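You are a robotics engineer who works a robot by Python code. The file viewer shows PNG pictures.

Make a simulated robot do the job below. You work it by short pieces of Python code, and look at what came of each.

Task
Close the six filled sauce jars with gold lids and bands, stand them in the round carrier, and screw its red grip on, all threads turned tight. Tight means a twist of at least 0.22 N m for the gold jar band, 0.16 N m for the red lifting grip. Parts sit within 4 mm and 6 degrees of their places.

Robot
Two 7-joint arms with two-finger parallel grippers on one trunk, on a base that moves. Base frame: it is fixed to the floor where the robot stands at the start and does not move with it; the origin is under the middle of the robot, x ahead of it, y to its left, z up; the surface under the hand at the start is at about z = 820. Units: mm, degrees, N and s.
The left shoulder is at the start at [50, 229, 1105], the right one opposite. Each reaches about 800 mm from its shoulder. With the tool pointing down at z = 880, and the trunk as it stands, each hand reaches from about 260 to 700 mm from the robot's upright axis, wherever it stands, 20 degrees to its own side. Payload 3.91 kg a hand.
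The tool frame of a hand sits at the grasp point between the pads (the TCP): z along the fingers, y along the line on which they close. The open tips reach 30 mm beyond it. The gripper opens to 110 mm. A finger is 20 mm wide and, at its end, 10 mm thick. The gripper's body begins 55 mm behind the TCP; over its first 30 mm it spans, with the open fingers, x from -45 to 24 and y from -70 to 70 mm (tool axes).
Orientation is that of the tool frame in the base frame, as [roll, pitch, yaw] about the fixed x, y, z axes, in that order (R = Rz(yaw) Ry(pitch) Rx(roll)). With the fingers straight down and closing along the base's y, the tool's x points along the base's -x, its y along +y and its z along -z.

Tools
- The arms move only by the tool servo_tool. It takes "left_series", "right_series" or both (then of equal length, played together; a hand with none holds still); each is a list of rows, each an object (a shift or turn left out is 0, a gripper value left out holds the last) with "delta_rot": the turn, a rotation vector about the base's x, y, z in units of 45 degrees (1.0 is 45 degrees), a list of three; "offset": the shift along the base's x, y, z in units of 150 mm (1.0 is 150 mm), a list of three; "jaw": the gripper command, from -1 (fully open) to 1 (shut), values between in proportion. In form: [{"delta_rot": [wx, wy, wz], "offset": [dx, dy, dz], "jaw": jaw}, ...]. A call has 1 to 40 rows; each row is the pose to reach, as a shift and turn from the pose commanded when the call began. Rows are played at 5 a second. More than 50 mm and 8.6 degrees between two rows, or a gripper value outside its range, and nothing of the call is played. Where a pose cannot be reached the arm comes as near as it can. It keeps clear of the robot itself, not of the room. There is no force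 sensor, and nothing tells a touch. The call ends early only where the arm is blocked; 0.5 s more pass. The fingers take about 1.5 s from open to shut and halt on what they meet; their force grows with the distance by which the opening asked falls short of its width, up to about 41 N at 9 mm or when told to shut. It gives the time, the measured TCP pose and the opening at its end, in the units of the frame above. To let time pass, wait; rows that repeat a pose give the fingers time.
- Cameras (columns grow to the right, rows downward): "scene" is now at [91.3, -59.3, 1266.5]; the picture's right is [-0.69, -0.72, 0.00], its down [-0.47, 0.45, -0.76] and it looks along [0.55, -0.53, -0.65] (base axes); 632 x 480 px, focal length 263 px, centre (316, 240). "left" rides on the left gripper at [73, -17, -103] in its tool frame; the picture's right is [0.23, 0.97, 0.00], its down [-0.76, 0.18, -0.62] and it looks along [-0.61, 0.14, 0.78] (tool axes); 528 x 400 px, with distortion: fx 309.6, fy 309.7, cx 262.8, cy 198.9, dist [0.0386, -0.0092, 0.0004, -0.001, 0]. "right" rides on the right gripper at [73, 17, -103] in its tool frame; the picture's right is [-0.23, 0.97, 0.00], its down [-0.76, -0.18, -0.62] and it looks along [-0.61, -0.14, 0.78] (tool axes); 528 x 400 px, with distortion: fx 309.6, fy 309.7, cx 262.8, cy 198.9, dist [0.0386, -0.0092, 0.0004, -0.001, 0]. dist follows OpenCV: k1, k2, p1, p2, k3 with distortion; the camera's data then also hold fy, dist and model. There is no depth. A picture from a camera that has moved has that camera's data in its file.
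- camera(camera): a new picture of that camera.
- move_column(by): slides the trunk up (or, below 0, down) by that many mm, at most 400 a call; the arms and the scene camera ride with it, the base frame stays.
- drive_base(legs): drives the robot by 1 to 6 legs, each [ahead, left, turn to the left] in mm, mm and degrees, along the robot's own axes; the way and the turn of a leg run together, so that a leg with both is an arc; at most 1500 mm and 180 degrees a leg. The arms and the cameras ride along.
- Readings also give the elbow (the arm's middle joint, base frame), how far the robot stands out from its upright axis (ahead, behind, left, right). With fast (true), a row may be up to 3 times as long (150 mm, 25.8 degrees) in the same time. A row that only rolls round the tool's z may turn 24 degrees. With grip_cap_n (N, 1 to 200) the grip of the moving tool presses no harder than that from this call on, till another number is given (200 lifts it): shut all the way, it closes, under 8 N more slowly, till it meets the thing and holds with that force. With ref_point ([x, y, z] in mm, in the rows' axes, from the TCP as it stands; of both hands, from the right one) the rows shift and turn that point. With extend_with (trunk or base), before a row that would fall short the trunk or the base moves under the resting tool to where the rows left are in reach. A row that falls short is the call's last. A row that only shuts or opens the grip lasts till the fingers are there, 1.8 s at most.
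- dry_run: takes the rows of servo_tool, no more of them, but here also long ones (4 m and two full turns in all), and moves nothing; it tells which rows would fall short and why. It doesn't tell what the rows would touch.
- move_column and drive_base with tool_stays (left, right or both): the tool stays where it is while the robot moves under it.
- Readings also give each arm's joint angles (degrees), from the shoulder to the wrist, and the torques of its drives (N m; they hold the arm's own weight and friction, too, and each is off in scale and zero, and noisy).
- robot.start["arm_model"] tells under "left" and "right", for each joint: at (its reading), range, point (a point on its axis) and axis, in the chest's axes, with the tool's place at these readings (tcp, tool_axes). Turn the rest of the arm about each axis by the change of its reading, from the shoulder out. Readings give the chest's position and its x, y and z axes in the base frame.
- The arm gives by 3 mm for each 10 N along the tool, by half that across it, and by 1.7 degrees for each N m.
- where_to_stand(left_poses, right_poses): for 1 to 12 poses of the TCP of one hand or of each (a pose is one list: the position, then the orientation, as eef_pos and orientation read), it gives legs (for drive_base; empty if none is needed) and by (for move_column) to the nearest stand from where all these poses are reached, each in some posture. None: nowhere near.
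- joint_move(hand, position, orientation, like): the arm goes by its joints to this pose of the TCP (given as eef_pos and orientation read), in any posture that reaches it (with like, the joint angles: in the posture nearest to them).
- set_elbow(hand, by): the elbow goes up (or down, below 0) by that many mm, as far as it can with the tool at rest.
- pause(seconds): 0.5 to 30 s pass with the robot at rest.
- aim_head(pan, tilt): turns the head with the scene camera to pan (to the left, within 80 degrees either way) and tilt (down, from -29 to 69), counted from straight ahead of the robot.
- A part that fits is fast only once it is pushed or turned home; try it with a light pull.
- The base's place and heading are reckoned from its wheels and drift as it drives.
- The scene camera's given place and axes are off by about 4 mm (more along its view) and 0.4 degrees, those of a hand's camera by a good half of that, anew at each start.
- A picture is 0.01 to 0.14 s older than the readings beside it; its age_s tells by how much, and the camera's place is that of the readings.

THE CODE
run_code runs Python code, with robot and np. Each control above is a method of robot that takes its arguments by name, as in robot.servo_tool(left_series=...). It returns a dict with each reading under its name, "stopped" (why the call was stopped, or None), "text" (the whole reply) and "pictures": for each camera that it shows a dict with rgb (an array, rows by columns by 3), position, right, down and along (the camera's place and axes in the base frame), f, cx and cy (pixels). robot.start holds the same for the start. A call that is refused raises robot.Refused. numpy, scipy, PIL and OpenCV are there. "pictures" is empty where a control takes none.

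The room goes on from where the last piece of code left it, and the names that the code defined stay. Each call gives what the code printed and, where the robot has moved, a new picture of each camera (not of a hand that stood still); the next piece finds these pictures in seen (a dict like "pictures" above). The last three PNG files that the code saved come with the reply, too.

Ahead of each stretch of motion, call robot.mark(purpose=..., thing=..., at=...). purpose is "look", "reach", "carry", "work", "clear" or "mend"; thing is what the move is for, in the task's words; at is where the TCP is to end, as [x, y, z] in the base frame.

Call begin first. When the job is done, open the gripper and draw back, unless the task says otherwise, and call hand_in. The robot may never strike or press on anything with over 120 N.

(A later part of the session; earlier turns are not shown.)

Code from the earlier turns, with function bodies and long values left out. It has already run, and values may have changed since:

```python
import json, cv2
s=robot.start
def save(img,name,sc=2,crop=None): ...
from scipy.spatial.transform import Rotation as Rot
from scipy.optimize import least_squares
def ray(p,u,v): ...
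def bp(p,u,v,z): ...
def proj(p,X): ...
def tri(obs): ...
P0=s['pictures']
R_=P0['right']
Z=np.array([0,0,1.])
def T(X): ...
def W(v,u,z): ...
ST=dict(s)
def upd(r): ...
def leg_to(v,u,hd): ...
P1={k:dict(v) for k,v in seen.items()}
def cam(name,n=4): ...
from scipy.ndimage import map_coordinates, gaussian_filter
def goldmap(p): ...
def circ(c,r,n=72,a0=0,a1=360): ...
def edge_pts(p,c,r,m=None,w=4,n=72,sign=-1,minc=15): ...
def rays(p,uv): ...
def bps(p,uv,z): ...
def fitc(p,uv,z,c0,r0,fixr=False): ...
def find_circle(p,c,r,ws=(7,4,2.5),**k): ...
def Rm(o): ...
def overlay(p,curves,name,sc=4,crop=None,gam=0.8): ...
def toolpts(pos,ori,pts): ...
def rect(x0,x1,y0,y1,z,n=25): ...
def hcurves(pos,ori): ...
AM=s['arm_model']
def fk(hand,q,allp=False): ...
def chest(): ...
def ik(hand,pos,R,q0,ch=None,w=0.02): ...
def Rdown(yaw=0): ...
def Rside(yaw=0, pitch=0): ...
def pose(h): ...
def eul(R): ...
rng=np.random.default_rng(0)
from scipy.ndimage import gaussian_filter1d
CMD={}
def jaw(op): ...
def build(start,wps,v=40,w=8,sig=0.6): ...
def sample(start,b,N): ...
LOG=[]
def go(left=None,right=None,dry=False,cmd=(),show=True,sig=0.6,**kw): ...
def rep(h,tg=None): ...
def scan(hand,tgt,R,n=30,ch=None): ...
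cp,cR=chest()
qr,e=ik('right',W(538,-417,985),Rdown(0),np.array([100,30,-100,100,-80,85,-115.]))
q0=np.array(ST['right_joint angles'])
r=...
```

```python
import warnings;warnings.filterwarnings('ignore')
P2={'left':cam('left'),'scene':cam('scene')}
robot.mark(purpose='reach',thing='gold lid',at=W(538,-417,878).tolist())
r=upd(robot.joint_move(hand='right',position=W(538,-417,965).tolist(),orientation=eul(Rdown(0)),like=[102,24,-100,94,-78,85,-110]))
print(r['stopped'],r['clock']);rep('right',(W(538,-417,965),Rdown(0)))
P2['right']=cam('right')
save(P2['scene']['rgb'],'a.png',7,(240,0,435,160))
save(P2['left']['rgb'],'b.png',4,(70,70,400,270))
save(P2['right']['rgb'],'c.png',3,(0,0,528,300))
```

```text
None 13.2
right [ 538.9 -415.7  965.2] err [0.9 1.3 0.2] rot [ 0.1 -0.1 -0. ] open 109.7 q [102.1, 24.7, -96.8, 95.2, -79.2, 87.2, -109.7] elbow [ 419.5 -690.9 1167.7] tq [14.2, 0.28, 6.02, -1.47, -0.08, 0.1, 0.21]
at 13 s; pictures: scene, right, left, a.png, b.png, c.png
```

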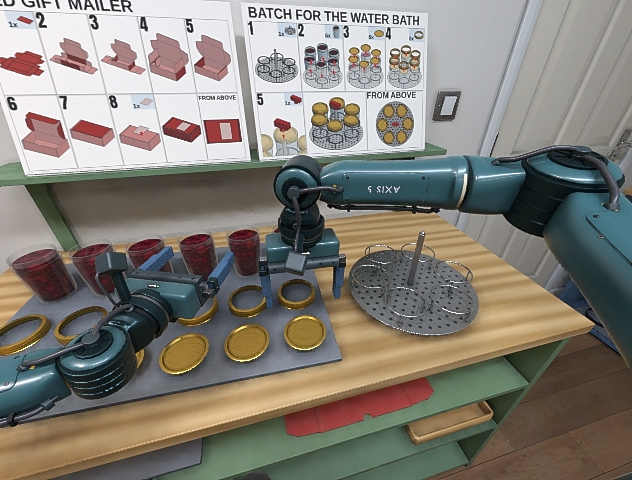

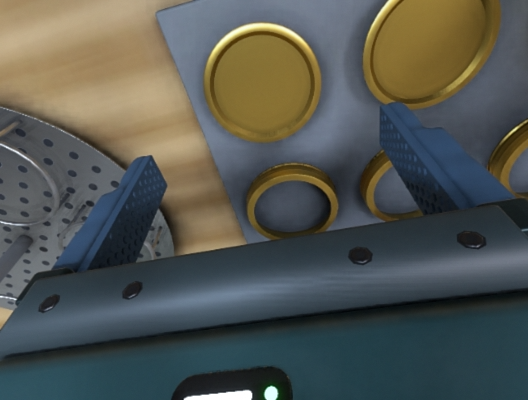

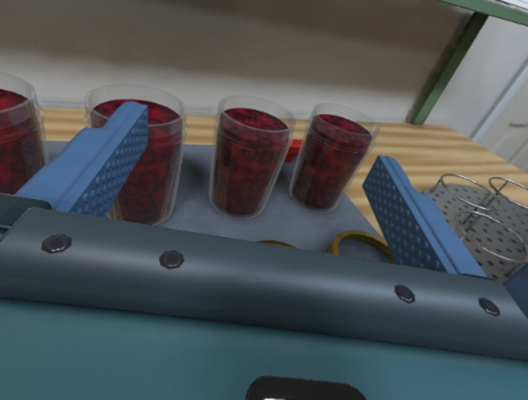

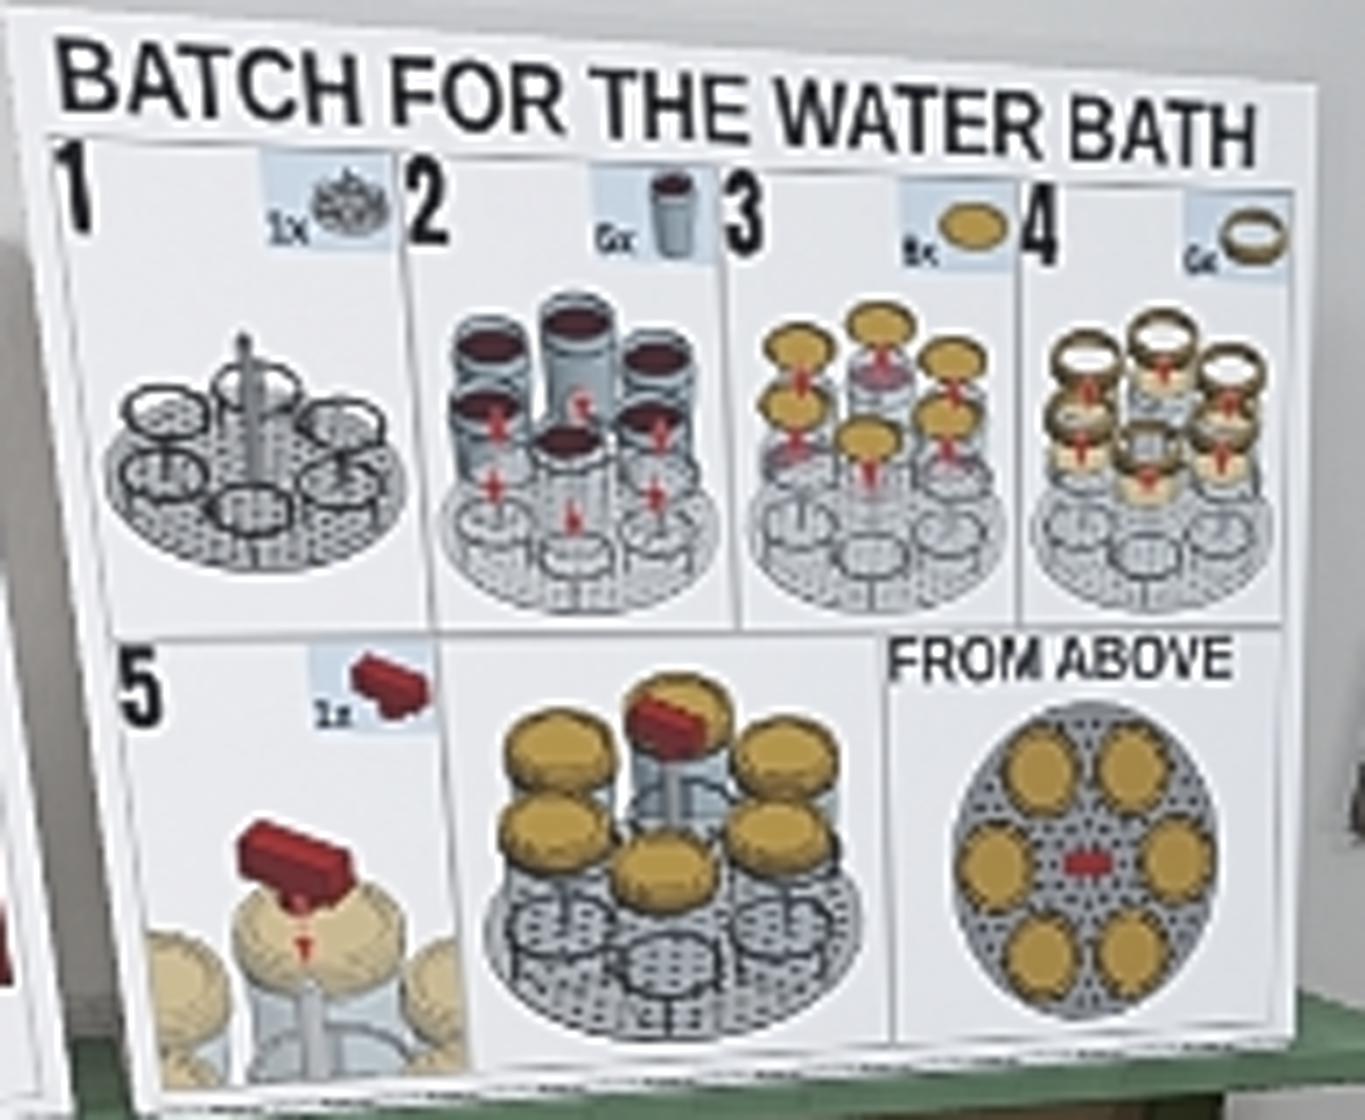

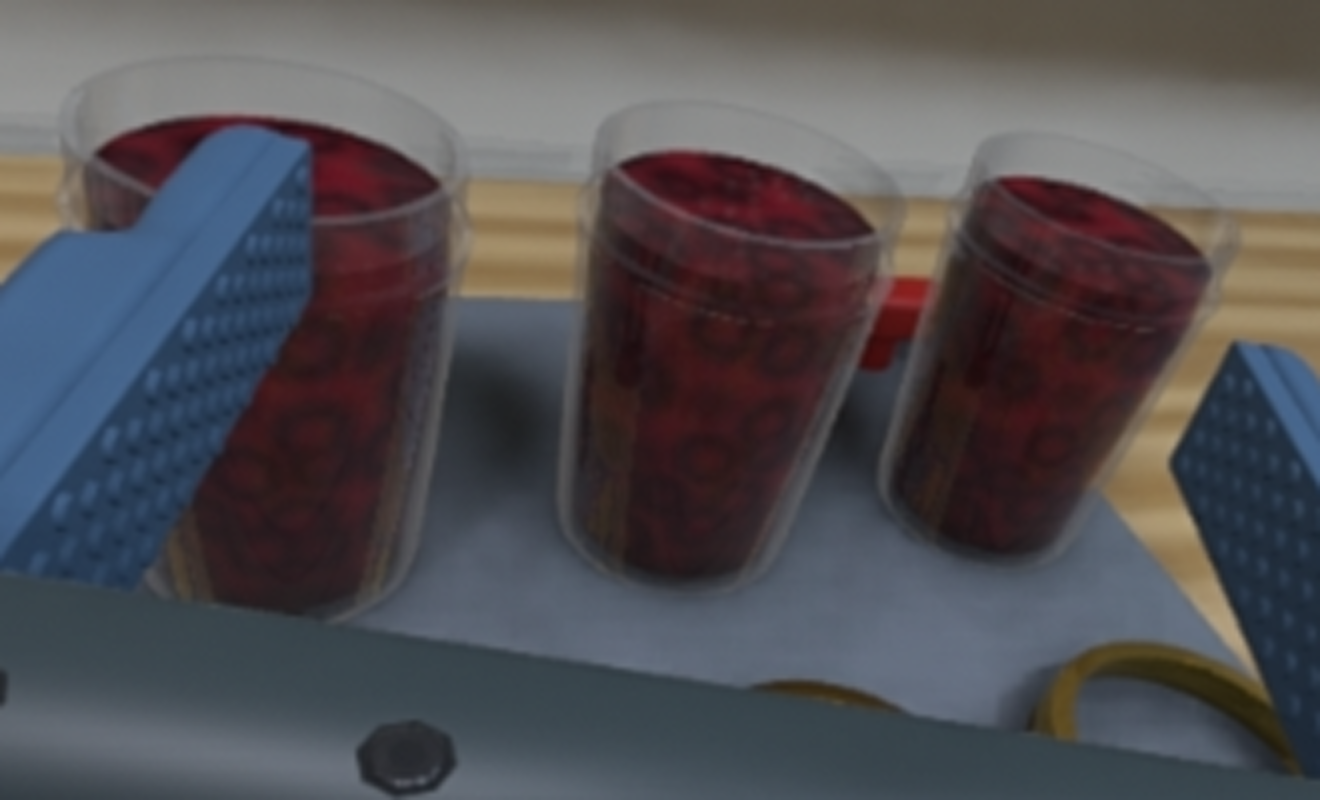

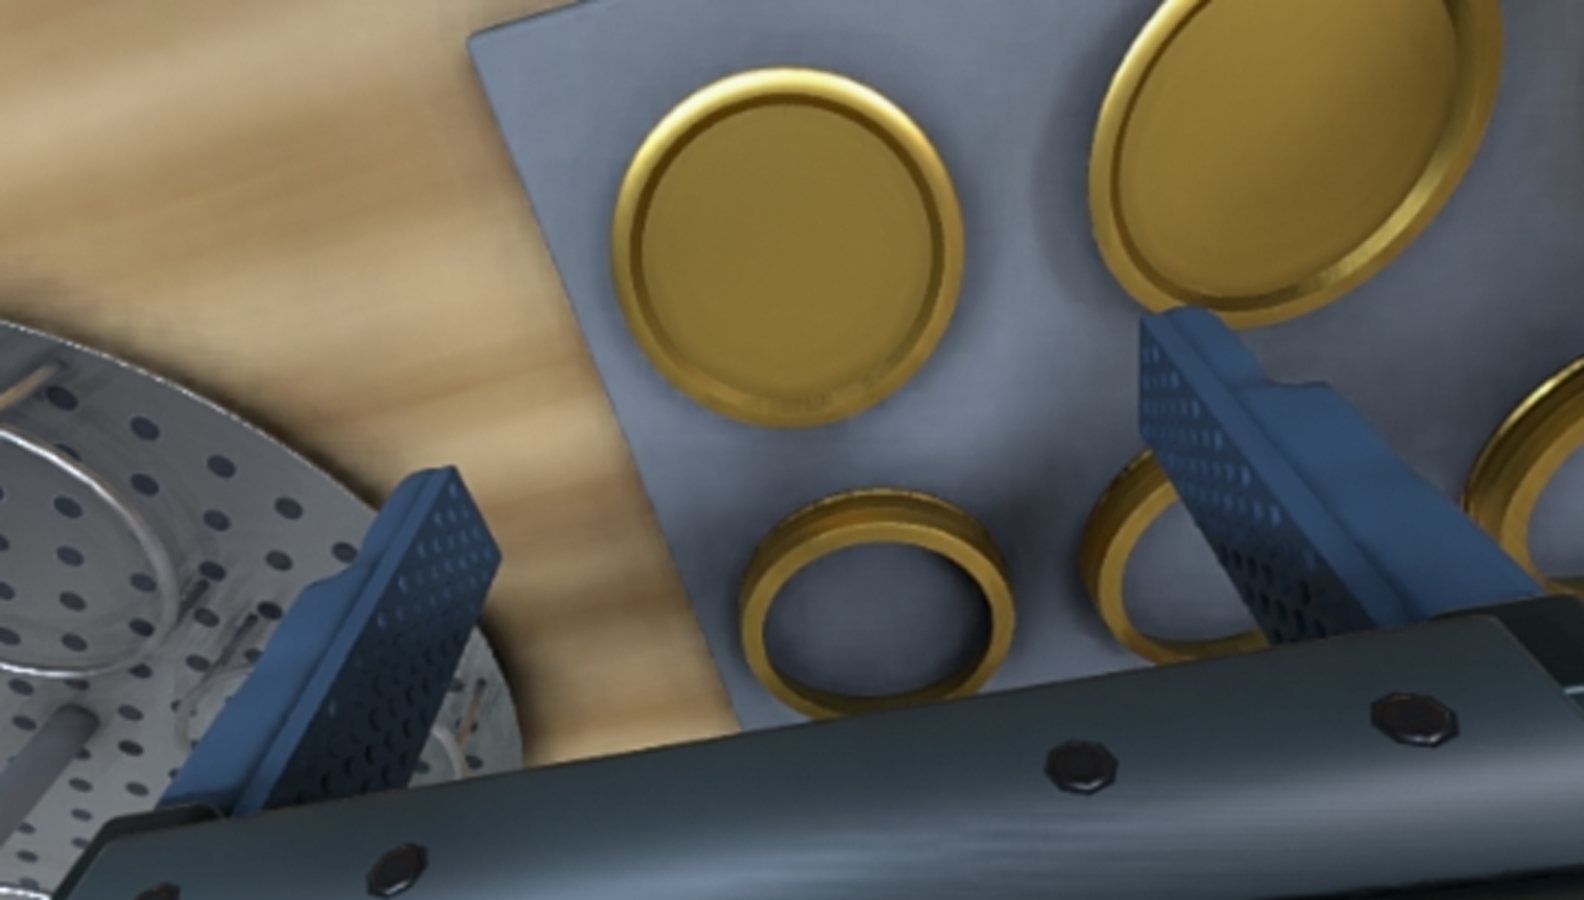

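```python
# views: (name, stand, cam, pic)
VIEWS=[('P0',0,k,P0[k]) for k in ('scene','left','right')]+[('P1',1,k,P1[k]) for k in ('scene','left','right')]+[('P2',1,'right',P2['right'])]
OBS=[]
def uoff(st): return 146 if st==0 else 134
for nm,st,k,p in VIEWS:
    for i in range(6):
        res=find_circle(p,W(536,uoff(st)-110*i,852),41)
        if res is not None and len(res[3])>=36 and res[2]<0.45 and abs(res[1]-41.4)<1:
            OBS.append((st,k,p,('lid',i),res[3]))
            if nm=='P2': print(nm,k,'lid',i+1,T(res[0]),round(res[1],2),round(res[2],2),len(res[3]))
res=find_circle(P2['right'],W(655,-417,855),35,sign=1,minc=6);print(T(res[0]),res[1],res[2],len(res[3]))
def corr(p,c):
    """c: 3 shifts, 3 turns (deg) in camera axes"""
    A=np.stack([p['right'],p['down'],p['along']],1).astype(float);q=dict(p)
    q['position']=np.array(p['position'])+A@c[:3];A2=A@Rot.from_rotvec(np.radians(c[3:])).as_matrix()
    q['right'],q['down'],q['along']=A2.T;return q
def standT(X,sp):
    a=np.radians(sp[2]);Rz=np.array([[np.cos(a),-np.sin(a),0],[np.sin(a),np.cos(a),0],[0,0,1]]);return X@Rz.T+[sp[0],sp[1],0]
CI={'scene':0,'left':1,'right':2}
def resid(x):
    cc=x[:18].reshape(3,6);sp=x[18:21];z,r=x[21:23];xy=x[23:35].reshape(6,2);db=x[35:38];out=[]
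    for j,(st,k,p,(ty,i),uv) in enumerate(OBS):
        q=corr(p,cc[CI[k]]);X=bps(q,uv,z);dist=np.linalg.norm(X-q['position'],axis=1)
        if st==0: X=standT(X,sp)
        e=(np.linalg.norm(X[:,:2]-xy[i],axis=1)-r)*p['f']/dist-db[CI[k]]
        out.append(e/0.3*np.sqrt(6/len(e)))
    pr=np.array([[3,3,5,.3,.3,.3],[1.7,1.7,2.8,.17,.17,.17],[1.7,1.7,2.8,.17,.17,.17]])
    return np.r_[np.concatenate(out),(cc/pr).ravel(),db/0.3]
x0=np.r_[np.zeros(21),852,41,np.array([W(536,134-110*i,0)[:2] for i in range(6)]).ravel(),0,0,0]
o=least_squares(resid,x0,loss='soft_l1');x=o.x;sd=np.sqrt(np.diag(np.linalg.inv(o.jac.T@o.jac)))
print(x[:18].reshape(3,6).round(2),'\n',sd[:18].reshape(3,6).round(2));print(x[18:23].round(2),sd[18:23].round(2),x[35:].round(2),o.cost)
for i in range(6): print(T(np.r_[x[23+2*i:25+2*i],x[21]]),sd[23+2*i:25+2*i].round(2))
```

```text
P2 right lid 5 [ 534.9 -308.2  852. ] 40.6 0.03 46
P2 right lid 6 [ 535.9 -416.9  852. ] 40.68 0.11 72
[ 648.5 -415.5  855. ] 34.676978227646586 0.0711080277719418 57
[[-3.12  0.78  0.29 -0.44 -0.14 -0.56]
 [ 0.01  0.27 -0.17  0.04  0.2  -0.24]
 [ 1.68  2.76  1.18  0.19  0.15 -0.32]] 
 [[1.62 2.08 1.32 0.19 0.14 0.09]
 [0.98 1.22 1.69 0.13 0.12 0.09]
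 [1.01 1.34 1.54 0.16 0.14 0.11]]
[-7.9100e+00 -7.3600e+00  3.9000e-01  8.4507e+02  4.2060e+01] [1.08 0.88 0.09 1.92 0.22] [-0.02  0.06 -0.06] 60.868960843332246
[531.2 144.8 845.1] [1.4  1.26]
[532.9  32.4 845.1] [1.18 1.11]
[535.1 -79.6 845.1] [1.06 1.03]
[ 537.1 -191.7  845.1] [0.98 0.92]
[ 539.1 -303.8  845.1] [0.92 0.86]
[ 541.  -416.2  845.1] [0.9 0.9]
at 13 s; pictures: none, as the robot has not moved
```

```python
CC={k:x[:18].reshape(3,6)[CI[k]].copy() for k in CI}
def toolcam(p,pos,ori):
    R=Rm(ori);q=dict(p);q['position']=R.T@(np.array(p['position'])-pos)
    for k in('right','down','along'): q[k]=R.T@np.array(p[k])
    return q
TC={'right':toolcam(P2['right'],np.array(ST['right_eef_pos']),ST['right_orientation']),'left':toolcam(P0['left'],np.array(s['left_eef_pos']),s['left_orientation'])}
for k in TC: print(k,[TC[k][a].round(3) for a in('position','right','down','along')])
def line(a,b,n=30): return np.linspace(a,b,n)
def fing(y,zt=30,w=10): return np.r_[line([w,y,-40],[w,y,zt]),line([w,y,zt],[-w,y,zt],12),line([-w,y,zt],[-w,y,-40])]
overlay(TC['right'],[fing(-54.85),fing(54.85)],'a.png',8,(60,140,200,280))
overlay(TC['right'],[fing(-54.85),fing(54.85)],'b.png',8,(360,90,500,230))
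overlay(TC['left'],[fing(-54.95),fing(54.95)],'c.png',3,(0,80,528,300))
for (u,v,y) in ((151.5,155,-54.85),(166.5,185,-54.85),(380,105.3,54.85),(380.3,143,54.85)):
    for q in (TC['right'],corr(TC['right'],CC['right'])):
        o_,d=ray(q,u,v);print((o_+d*(y-o_[1])/d[1]).round(1),end=' ')
    print()
```

```text
right [array([  75.618,   16.468, -103.304]), array([-0.228,  0.974,  0.001]), array([-0.763, -0.178, -0.622]), array([-0.605, -0.143,  0.783])]
left [array([  73.728,  -15.971, -101.7  ]), array([ 0.225,  0.974, -0.   ]), array([-0.762,  0.176, -0.623]), array([-0.607,  0.141,  0.782])]
[ 11.8 -54.9  30.1] [  7.6 -54.8  31.8] 
[ -6.2 -54.9  29.2] [-10.9 -54.8  31.3] 
[11.6 54.8 31.3] [11.1 54.8 26.3] 
[-7.2 54.8 30.5] [-6.8 54.8 25.3]
at 13 s; pictures: a.png, b.png, c.png
```

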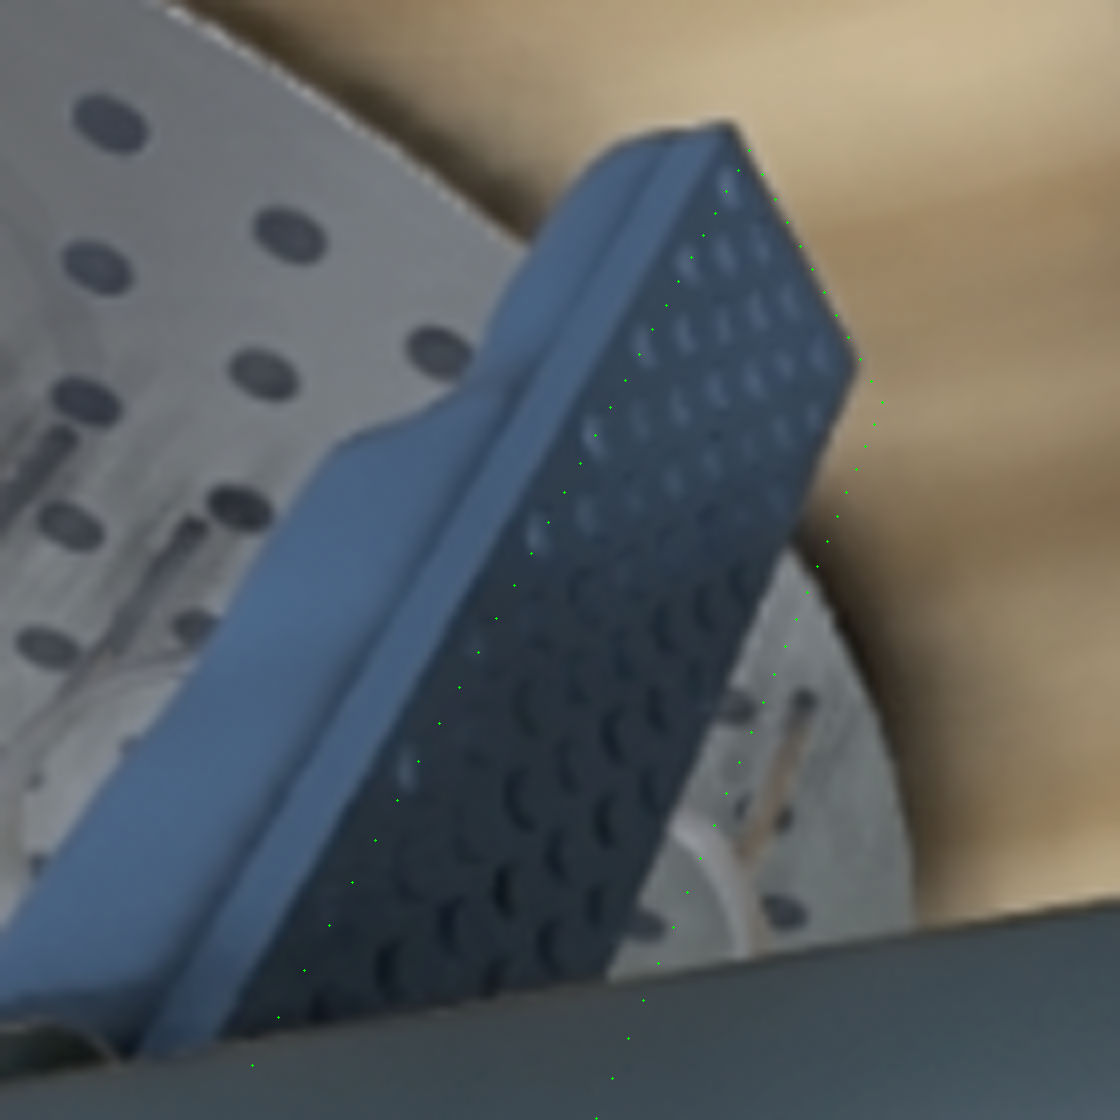

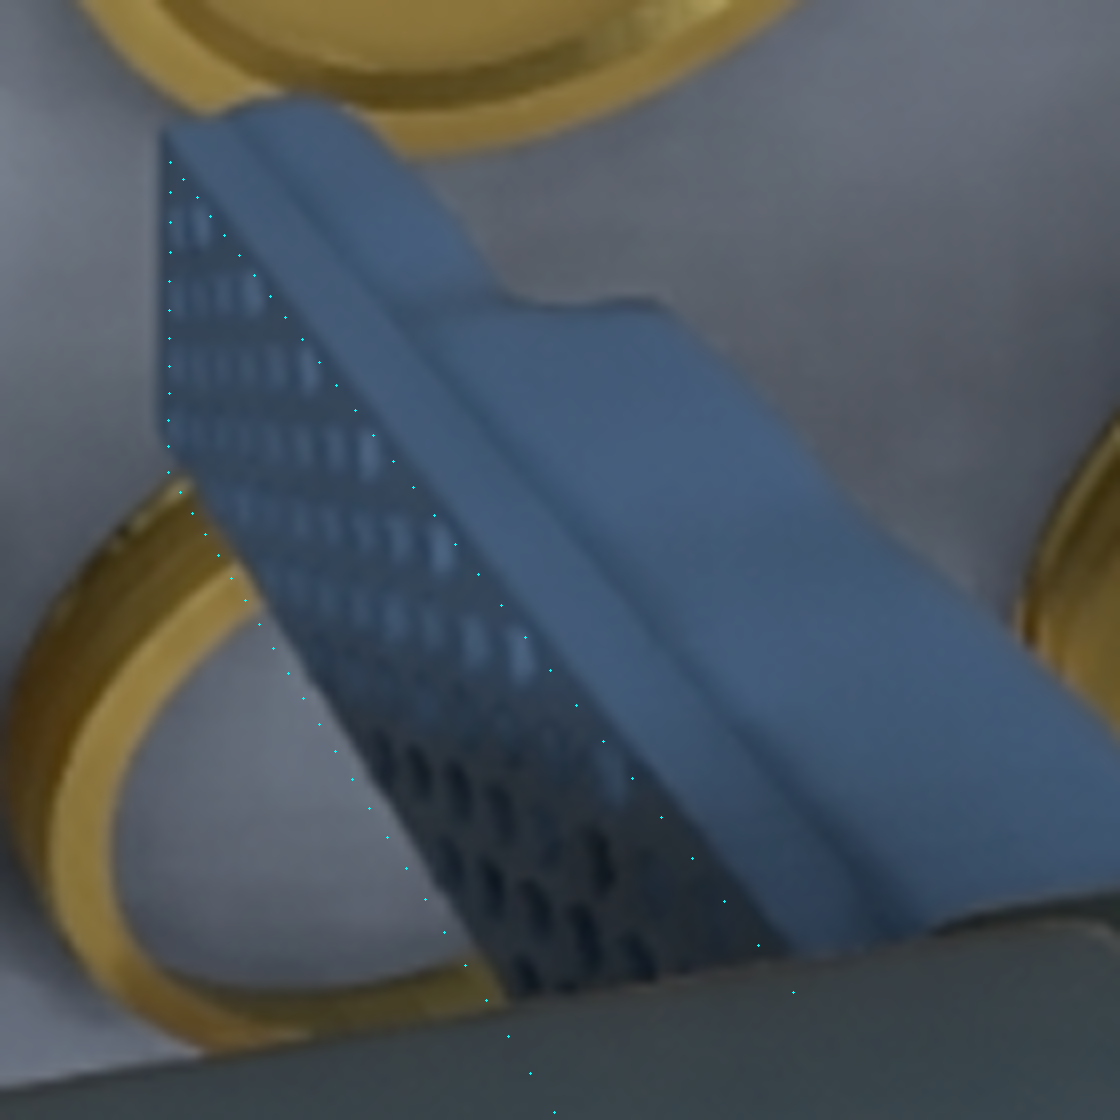

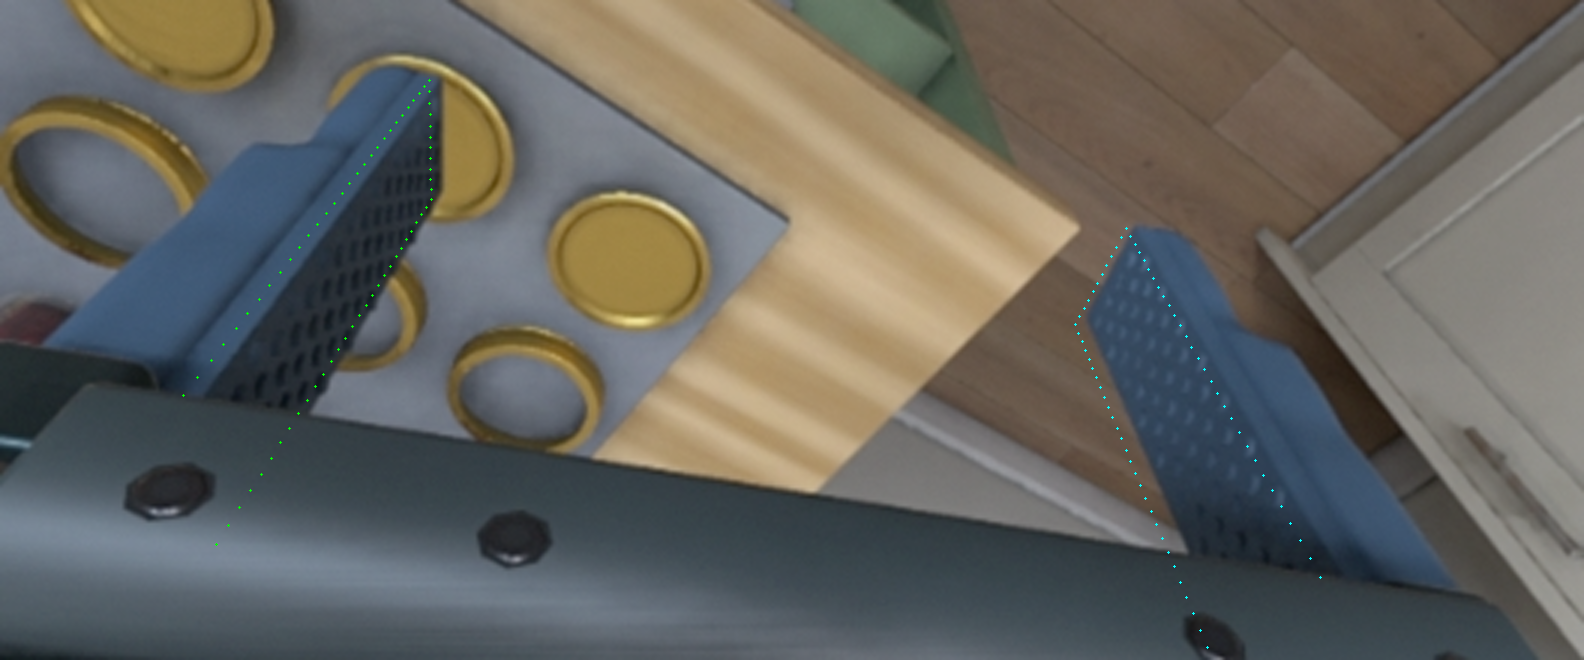

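```python
for i in range(3):
    r=robot.camera(camera='right');print(list(r.keys()) if i==0 else '',r.get('right_eef_pos'),r.get('right_orientation'),r['pictures']['right']['position'],r['pictures']['right']['along'],r.get('right_joint torques'))
print(r['text'])
print(ST['right_eef_pos'],ST['right_orientation'],seen['right']['position'])
print(toolcam(P0['right'],np.array(s['right_eef_pos']),s['right_orientation'])['position'])
print(toolcam(P2['left'],np.array(ST['left_eef_pos']),ST['left_orientation'])['position'])
print(toolcam(seen['left'],np.array(ST['left_eef_pos']),ST['left_orientation'])['position'])
print(toolcam(P1['right'],np.array([82.8, -812.2, 1099.6]),[-179.9, 0.0, 156.7])['position'],toolcam(P1['left'],np.array([233.3, -534.1, 1150.8]),[179.9, 0.1, 156.8])['position'])
```

```text
['stopped', 'text', 'taken', 'pictures'] None None [ 262.1 -552.5 1068.4] [ 0.4972 -0.3749 -0.7825] None
 None None [ 262.1 -552.5 1068.4] [ 0.4972 -0.3749 -0.7825] None
 None None [ 262.1 -552.5 1068.4] [ 0.4972 -0.3749 -0.7825] None
taken
[324.8, -598.1, 965.2] [179.9, 0.1, 156.1] [ 262.1 -552.5 1068.4]
[  72.98070514   16.16109115 -103.41699962]
[  74.23242806  -17.19774636 -103.52257795]
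[  74.13076315  -16.77131471 -103.38908529]
[  72.89224702   16.87731005 -104.12961505] [  71.36891335  -17.4302885  -102.95529734]
at 13 s; pictures: none, as the robot has not moved
```

```python
def nominal(h):
    sg=1 if h=='right' else -1
    al=np.array([-0.607,-0.1425*sg,0.782]);al/=np.linalg.norm(al)
    rt=np.array([-0.2275*sg,0.974,0.]);rt-=al*(rt@al);rt/=np.linalg.norm(rt)
    return dict(position=np.array([73.,17*sg,-103.]),right=rt,down=np.cross(al,rt),along=al,f=309.6,fy=309.7,cx=262.8,cy=198.9,dist=np.array(R_['dist']))
def line_edges(p,A,B,n=25,w=3.5,minc=2.5):
    im=p['rgb'].astype(float);q=proj(p,line(A,B,n));t=q[-1]-q[0];t/=np.linalg.norm(t);nr=np.array([t[1],-t[0]]);ts=np.arange(-w,w+.01,.25);out=[]
    for a in q:
        pts=a+ts[:,None]*nr
        g=np.sqrt(sum(np.gradient(gaussian_filter(map_coordinates(im[...,c],[pts[:,1],pts[:,0]],order=1),2.5),.25)**2 for c in range(3)));i=g.argmax()
        if i<2 or i>len(ts)-3 or g[i]<minc: continue
        out.append(a+(ts[i]+.25*(g[i-1]-g[i+1])/(2*(g[i-1]-2*g[i]+g[i+1])))*nr)
    return np.array(out).reshape(-1,2)
MOUNT={}
for h,pics,op in (('right',[P2['right'],P1['right']],109.8),('left',[P1['left'],P2['left'],P0['left']],109.9)):
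    c=np.zeros(6);wd=9.3
    for it in range(3):
        E=[]
        for pic in pics:
            q=corr(nominal(h),c);q['rgb']=pic['rgb']
            for y in(-op/2,op/2):
                E+=[('x',y,1,line_edges(q,[wd,y,-22],[wd,y,27],w=2.5)),('x',y,-1,line_edges(q,[-wd,y,-10],[-wd,y,27],w=3)),('z',y,0,line_edges(q,[-7,y,30],[7,y,30],12,w=3))]
        def f(x):
            q=corr(nominal(h),x[:6]);out=[]
            for ty,y,sg,uv in E:
                if len(uv)<3: continue
                A,B=([sg*x[6],y,-20],[sg*x[6],y,30]) if ty=='x' else ([-9,y,30],[9,y,30])
                n=np.cross(np.array(A)-q['position'],np.array(B)-q['position']);n/=np.linalg.norm(n)
                out.append(rays(q,uv)@n*309.6/0.3*np.sqrt(2/len(uv)))
            return np.r_[np.concatenate(out),x[:6]/[1.7,1.7,2.5,.2,.2,.2]]
        o=least_squares(f,np.r_[c,wd],loss='soft_l1');c=o.x[:6];wd=o.x[6]
    print(h,c.round(2),round(wd,2),np.sqrt(np.diag(np.linalg.inv(o.jac.T@o.jac))).round(2),o.cost,corr(nominal(h),c)['position'].round(2))
    MOUNT[h]=corr(nominal(h),c)
def handpic(h,pic,ps):
    m=MOUNT[h];q=dict(m);q['rgb']=pic['rgb'];q['position']=ps[0]+ps[1]@m['position']
    for k in('right','down','along'): q[k]=ps[1]@m[k]
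    return q
CMD['right']=(W(538,-417,965),Rdown(0));CMD['left']=(W(600,-230,1000),Rside(-20))
pr=handpic('right',P2['right'],CMD['right'])
for z in (843,846,849):
    for i in (4,5):
        res=find_circle(pr,W(537,134-110*i,z),42);print(i+1,T(res[0]),round(res[1],2),round(res[2],3),end=' | ')
    res=find_circle(P0['right'],W(537,146-110*4,z),42);print('far',round(res[1],2))
print('mat corner',tri([(pr,156.3,13.3),(P1['left'],191,54.3),(P1['scene'],341.3,358)]))
print('lid',tri([(pr,*proj(pr,find_circle(pr,W(537,-417,846),42)[0])[0]),(P1['left'],*proj(P1['left'],find_circle(P1['left'],W(537,-417,846),42)[0])[0]),(P1['scene'],*proj(P1['scene'],find_circle(P1['scene'],W(540,-417,852),42)[0])[0])]))
```

```text
right [-0.38  0.46 -1.18  0.09  0.04  0.01] 9.56 [0.41 0.37 0.12 0.16 0.14 0.08 0.06] 4.360665632353448 [  73.45   16.71 -104.21]
left [-1.11  0.05  0.29  0.08  0.05  0.16] 9.62 [0.38 0.33 0.1  0.14 0.13 0.07 0.05] 24.55358381822014 [  72.53  -18.03 -102.81]
5 [ 539.3 -305.   843. ] 42.42 0.04 | 6 [ 540.5 -418.7  843. ] 42.52 0.109 | far 42.24
5 [ 538.3 -306.3  846. ] 41.86 0.039 | 6 [ 539.5 -418.4  846. ] 41.95 0.107 | far 41.89
5 [ 537.3 -307.5  849. ] 41.29 0.039 | 6 [ 538.4 -418.2  849. ] 41.39 0.105 | far 41.54
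mat corner (array([ 246.79354546, -629.77333323,  833.60407043]), [1.7912466660952286, 0.948415596205601, 1.0685381755725833])
lid (array([ 319.66782828, -597.86158073,  861.14810965]), [0.6760329025851088, 0.3686945005656524, 0.42470178920774665])
at 13 s; pictures: none, as the robot has not moved
```

```python
def corner(p,uv):
    g=cv2.cvtColor(p['rgb'],cv2.COLOR_RGB2GRAY);return uv
VV=[(pr,(156.3,12.8),1),(P0['right'],(3.3,25.0),0),(P1['left'],(190.5,54.0),1),(P1['scene'],(341.2,357.8),1),(P0['scene'],(433.5,242.6),0)]
for zm in (824,828,832,836):
    print(zm,[tuple((T(bp(p,*uv,zm))-T(find_circle(p,W(541,-417+(0 if st else 7),846),42)[0]))[:2].round(1)) for p,uv,st in VV])
for zb in (844,847,850,853):
    out=[]
    for p,uv,st in VV[:3]:
        res=find_circle(p,W(657,-418+(0 if st else 7),zb),35.5,sign=1,minc=5)
        out.append((tuple((T(res[0])-T(find_circle(p,W(541,-417+(0 if st else 7),846),42)[0]))[:2].round(1)),round(res[1],1)))
    print(zb,out)
pl=handpic('left',P2['left'],CMD['left'])
cs=[]
for i in range(3,6):
    c=W(797,142-112*i,830);cs+= [circ(c,35,60),circ(c+Z*116,40,60)]
overlay(pl,cs,'a.png',5,(70,70,400,250))
overlay(corr(P1['scene'],CC['scene']),cs,'b.png',10,(165,215,320,290))
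```

```text
824 [(np.float64(-58.3), np.float64(-59.7)), (np.float64(-58.6), np.float64(-59.5)), (np.float64(-58.6), np.float64(-60.0)), (np.float64(-58.6), np.float64(-60.4)), (np.float64(-57.4), np.float64(-59.0))]
828 [(np.float64(-58.6), np.float64(-58.4)), (np.float64(-59.8), np.float64(-56.8)), (np.float64(-59.7), np.float64(-59.4)), (np.float64(-61.2), np.float64(-59.5)), (np.float64(-60.8), np.float64(-54.8))]
832 [(np.float64(-58.9), np.float64(-57.2)), (np.float64(-61.0), np.float64(-54.0)), (np.float64(-60.9), np.float64(-58.8)), (np.float64(-63.7), np.float64(-58.5)), (np.float64(-64.3), np.float64(-50.7))]
836 [(np.float64(-59.1), np.float64(-55.9)), (np.float64(-62.2), np.float64(-51.3)), (np.float64(-62.0), np.float64(-58.2)), (np.float64(-66.3), np.float64(-57.6)), (np.float64(-67.7), np.float64(-46.5))]
844 [((np.float64(120.5), np.float64(1.2)), np.float64(36.6)), ((np.float64(119.7), np.float64(-0.2)), np.float64(36.0)), ((np.float64(120.0), np.float64(1.1)), np.float64(36.1))]
847 [((np.float64(117.9), np.float64(1.4)), np.float64(36.1)), ((np.float64(117.2), np.float64(1.5)), np.float64(35.7)), ((np.float64(117.8), np.float64(1.2)), np.float64(35.8))]
850 [((np.float64(115.3), np.float64(1.6)), np.float64(35.6)), ((np.float64(114.7), np.float64(3.1)), np.float64(35.4)), ((np.float64(115.6), np.float64(1.2)), np.float64(35.6))]
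853 [((np.float64(112.7), np.float64(1.8)), np.float64(35.1)), ((np.float64(112.3), np.float64(4.8)), np.float64(35.1)), ((np.float64(113.4), np.float64(1.2)), np.float64(35.3))]
at 13 s; pictures: a.png, b.png
```

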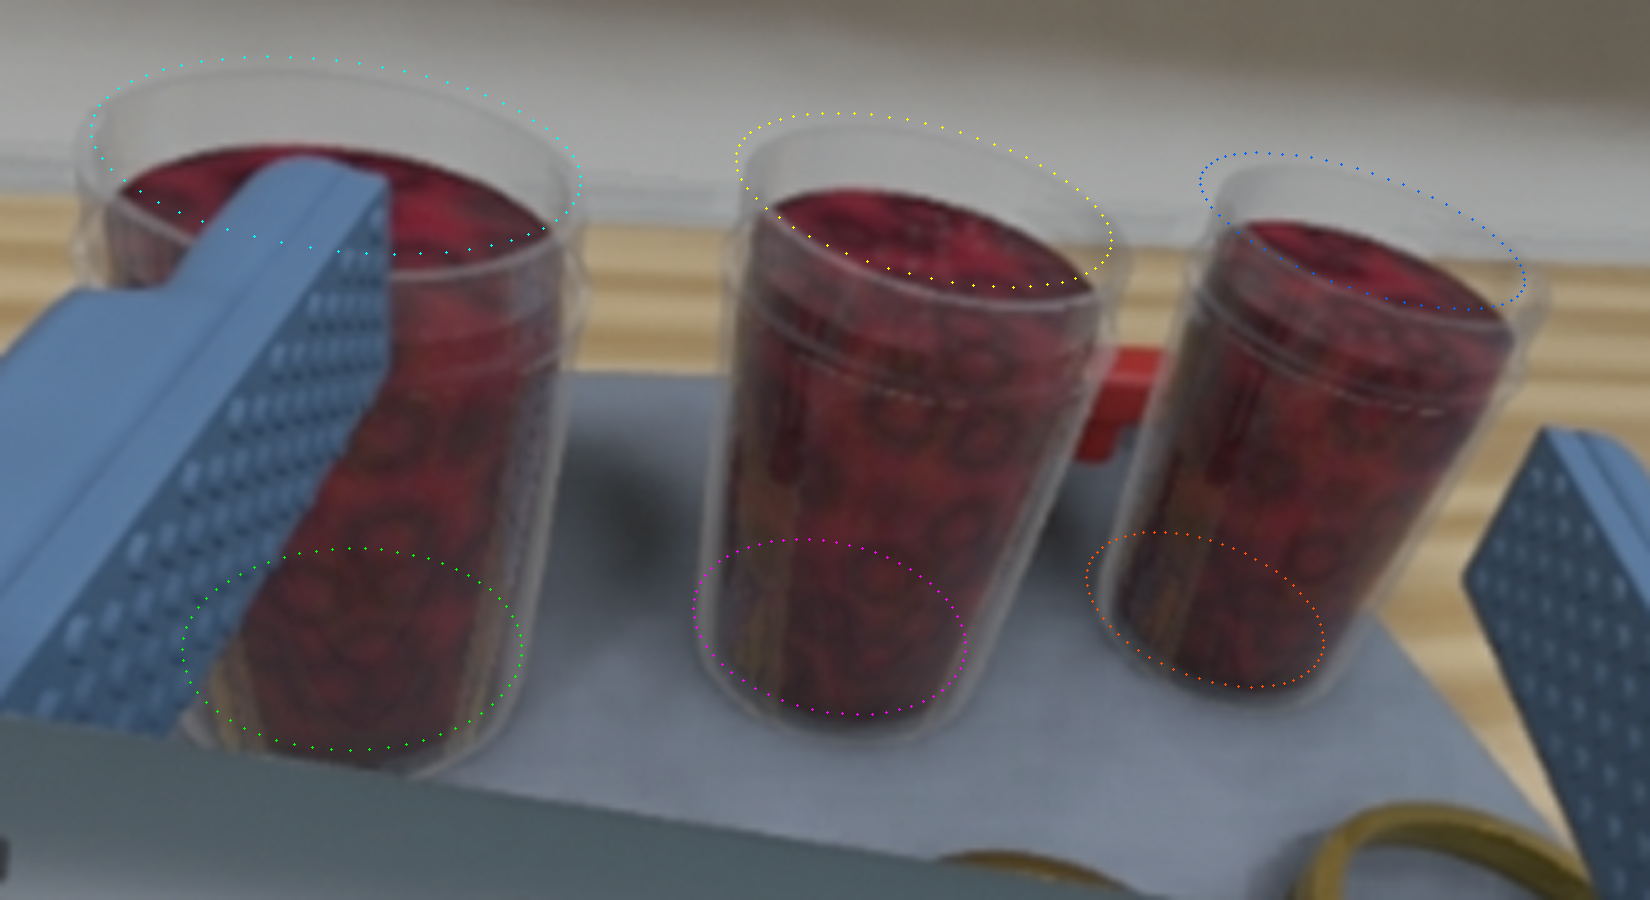

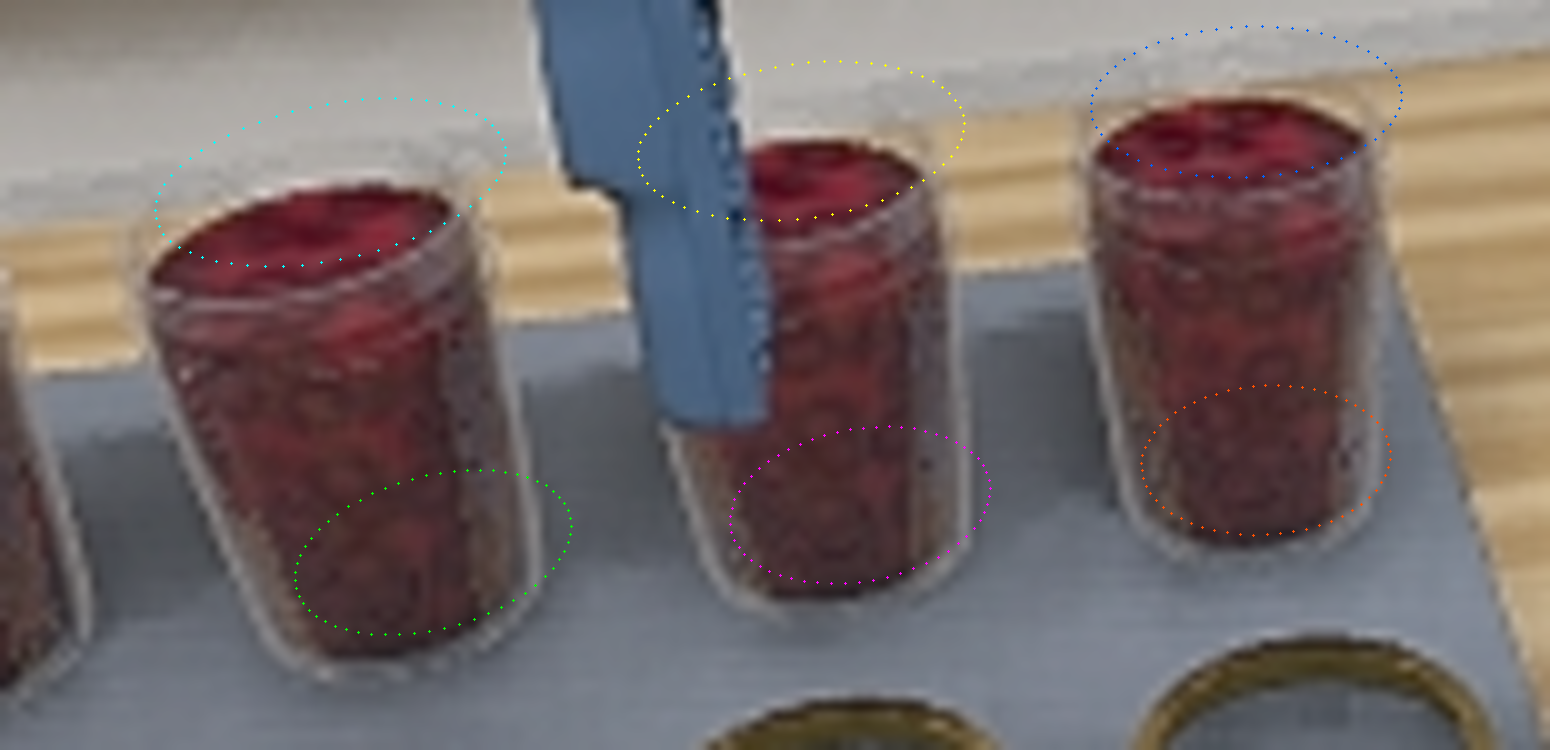

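```python
_go=go
def go(left=None,right=None,**kw):
    kw.setdefault('cmd',('left','right'));return _go(left=left,right=right,**kw)
ZL=846.
c=find_circle(pr,W(540,-418,ZL),42)[0];print(T(c))
g=c+Z*26
go(right=[dict(p=g+Z*30,op=98,v=30),dict(p=g,op=98,v=14)])
pr2=handpic('right',cam('right'),CMD['right'])
for z in(844,846,848):
    res=find_circle(pr2,np.r_[c[:2],z],42);print(T(res[0]),res[1],res[2])
    res=find_circle(pr,np.r_[c[:2],z],42);print('  ',T(res[0]),res[1],res[2])
save(pr2['rgb'],'a.png',3,(0,40,528,300))
```

```text
[ 539.5 -418.4  846. ]
rows 7 t 15.1 stopped None
right [ 540.  -418.2  871.9] err [ 0.5  0.2 -0.1] rot [ 0.1 -0.1 -0. ] open 97.8 q [93.0, 24.4, -101.9, 95.1, -88.1, 79.0, -109.0] elbow [ 425.4 -694.5 1117.3] tq [13.53, 0.2, 5.63, -0.67, -0.14, -0.01, 0.23]
[ 540.4 -418.1  844. ] 42.65455268111961 0.09463786254318407
   [ 540.1 -418.6  844. ] 42.32618704840305 0.10906787585859234
[ 539.3 -417.9  846. ] 42.00930264625646 0.09316765877245459
   [ 539.5 -418.4  846. ] 41.95147692734241 0.10783694061096938
[ 538.2 -417.6  848. ] 41.3640645522041 0.09331048673566045
   [ 538.8 -418.3  848. ] 41.57601140554377 0.10556304207232259
at 15 s; pictures: scene, right, left, a.png
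```

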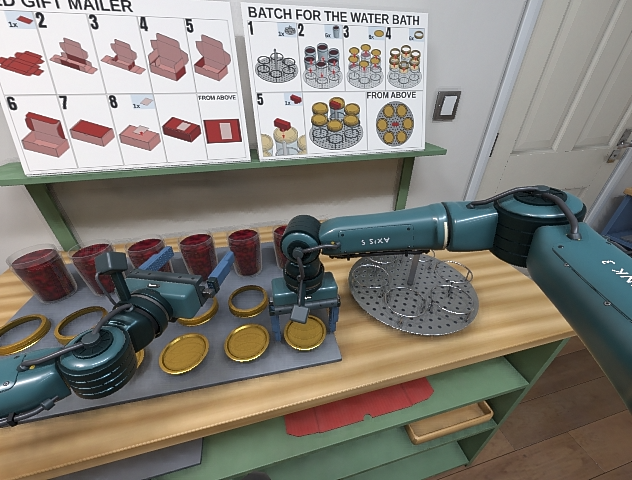

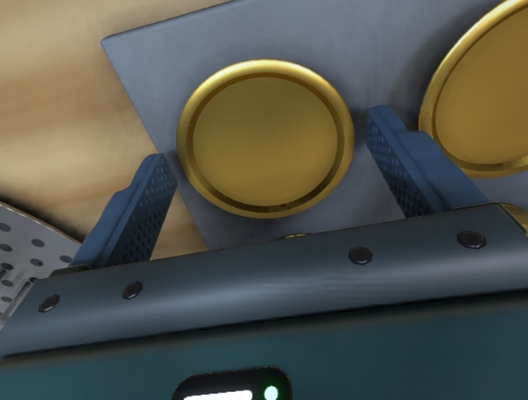

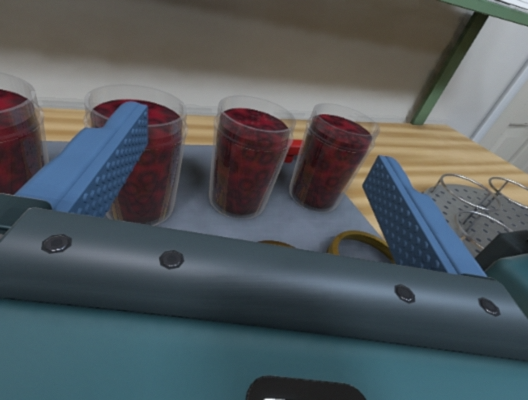

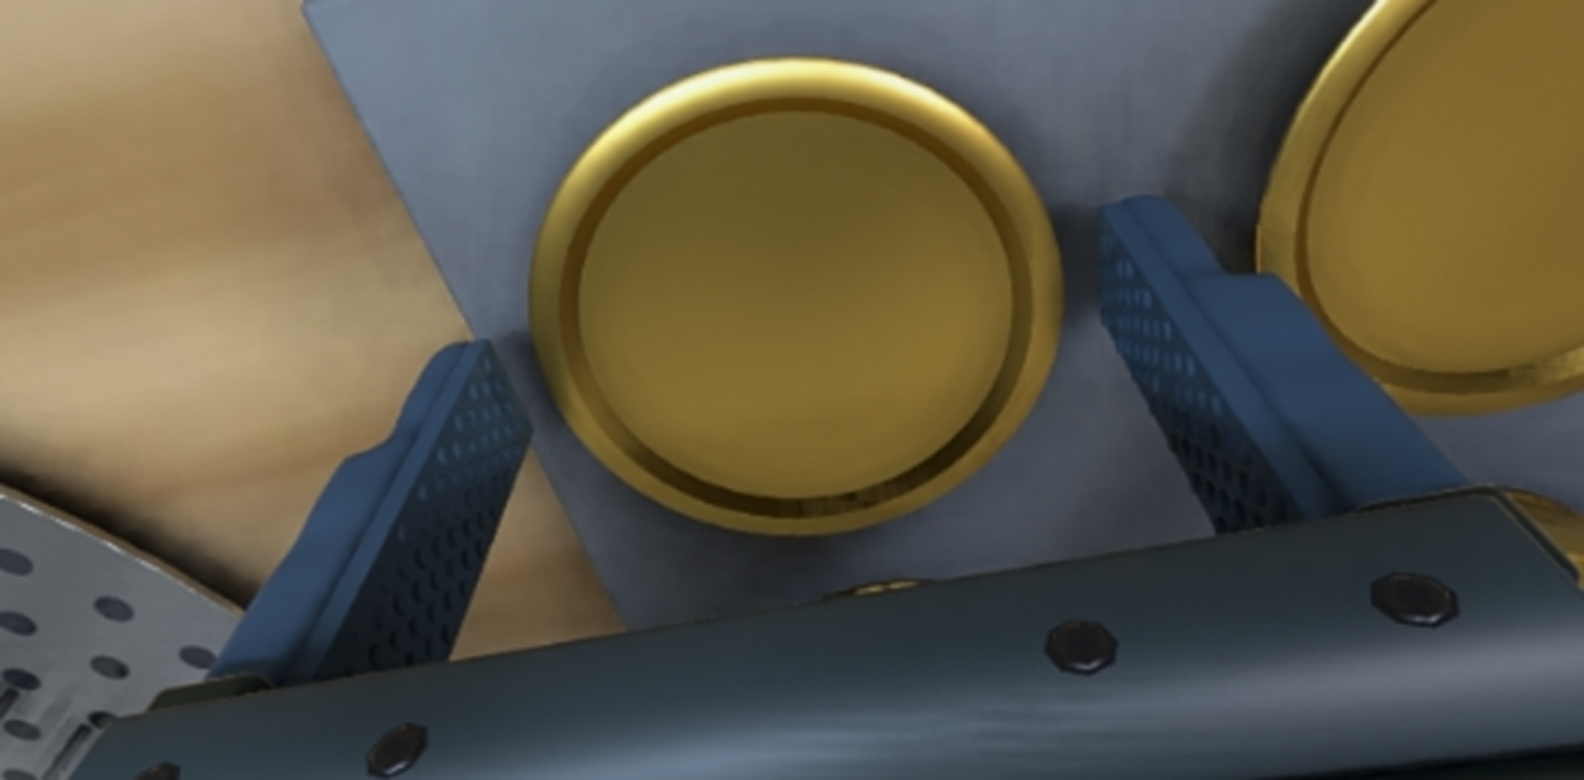

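```python
def grip(h,op,cap=None,n=1):
    kw={} if cap is None else {'grip_cap_n':cap}
    r=upd(robot.servo_tool(**{h+'_series':[{'jaw':jaw(op)}]*n},**kw));LOG.append(r)
    print(h,'opening',r[h+'_opening'],'t',r['clock'],r['stopped']);return r
grip('right',0,14)
pg=handpic('right',cam('right'),CMD['right'])
res=find_circle(pg,c,42);print(T(res[0]),res[1],res[2])
robot.mark(purpose='carry',thing='gold lid',at=W(525,-535,972).tolist())
go(right=[dict(p=g+Z*40,v=20),dict(p=W(545,-470,1000)),dict(p=W(560,-590,1075))])
pr3=handpic('right',cam('right'),CMD['right'])
def intool(h,pic):
    q=dict(MOUNT[h]);q['rgb']=pic['rgb'];return q
res=find_circle(intool('right',pr3),[0,0,26],42);print(res[:3])
sp=cam('scene');save(sp['rgb'],'a.png',6,(220,150,460,380))
```

```text
right opening 82.0 t 16.5 None
[ 539.4 -418.8  846. ] 42.09719277081803 0.1040484159098014
rows 11 t 19.0 stopped None
right [ 559.3 -588.9 1074. ] err [-0.7  1.1 -1. ] rot [ 0.1 -0.2 -0. ] open 82.0 q [113.1, 45.9, -93.5, 90.9, -73.4, 102.6, -132.9] elbow [ 345.5 -787.5 1192.1] tq [12.65, -1.64, 5.56, -1.87, -0.21, 0.09, 0.19]
(array([-0.05597504, -0.26775174, 26.        ]), np.float64(42.21349510024737), np.float64(0.14900268223308188))
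at 19 s; pictures: scene, right, left, a.png
```

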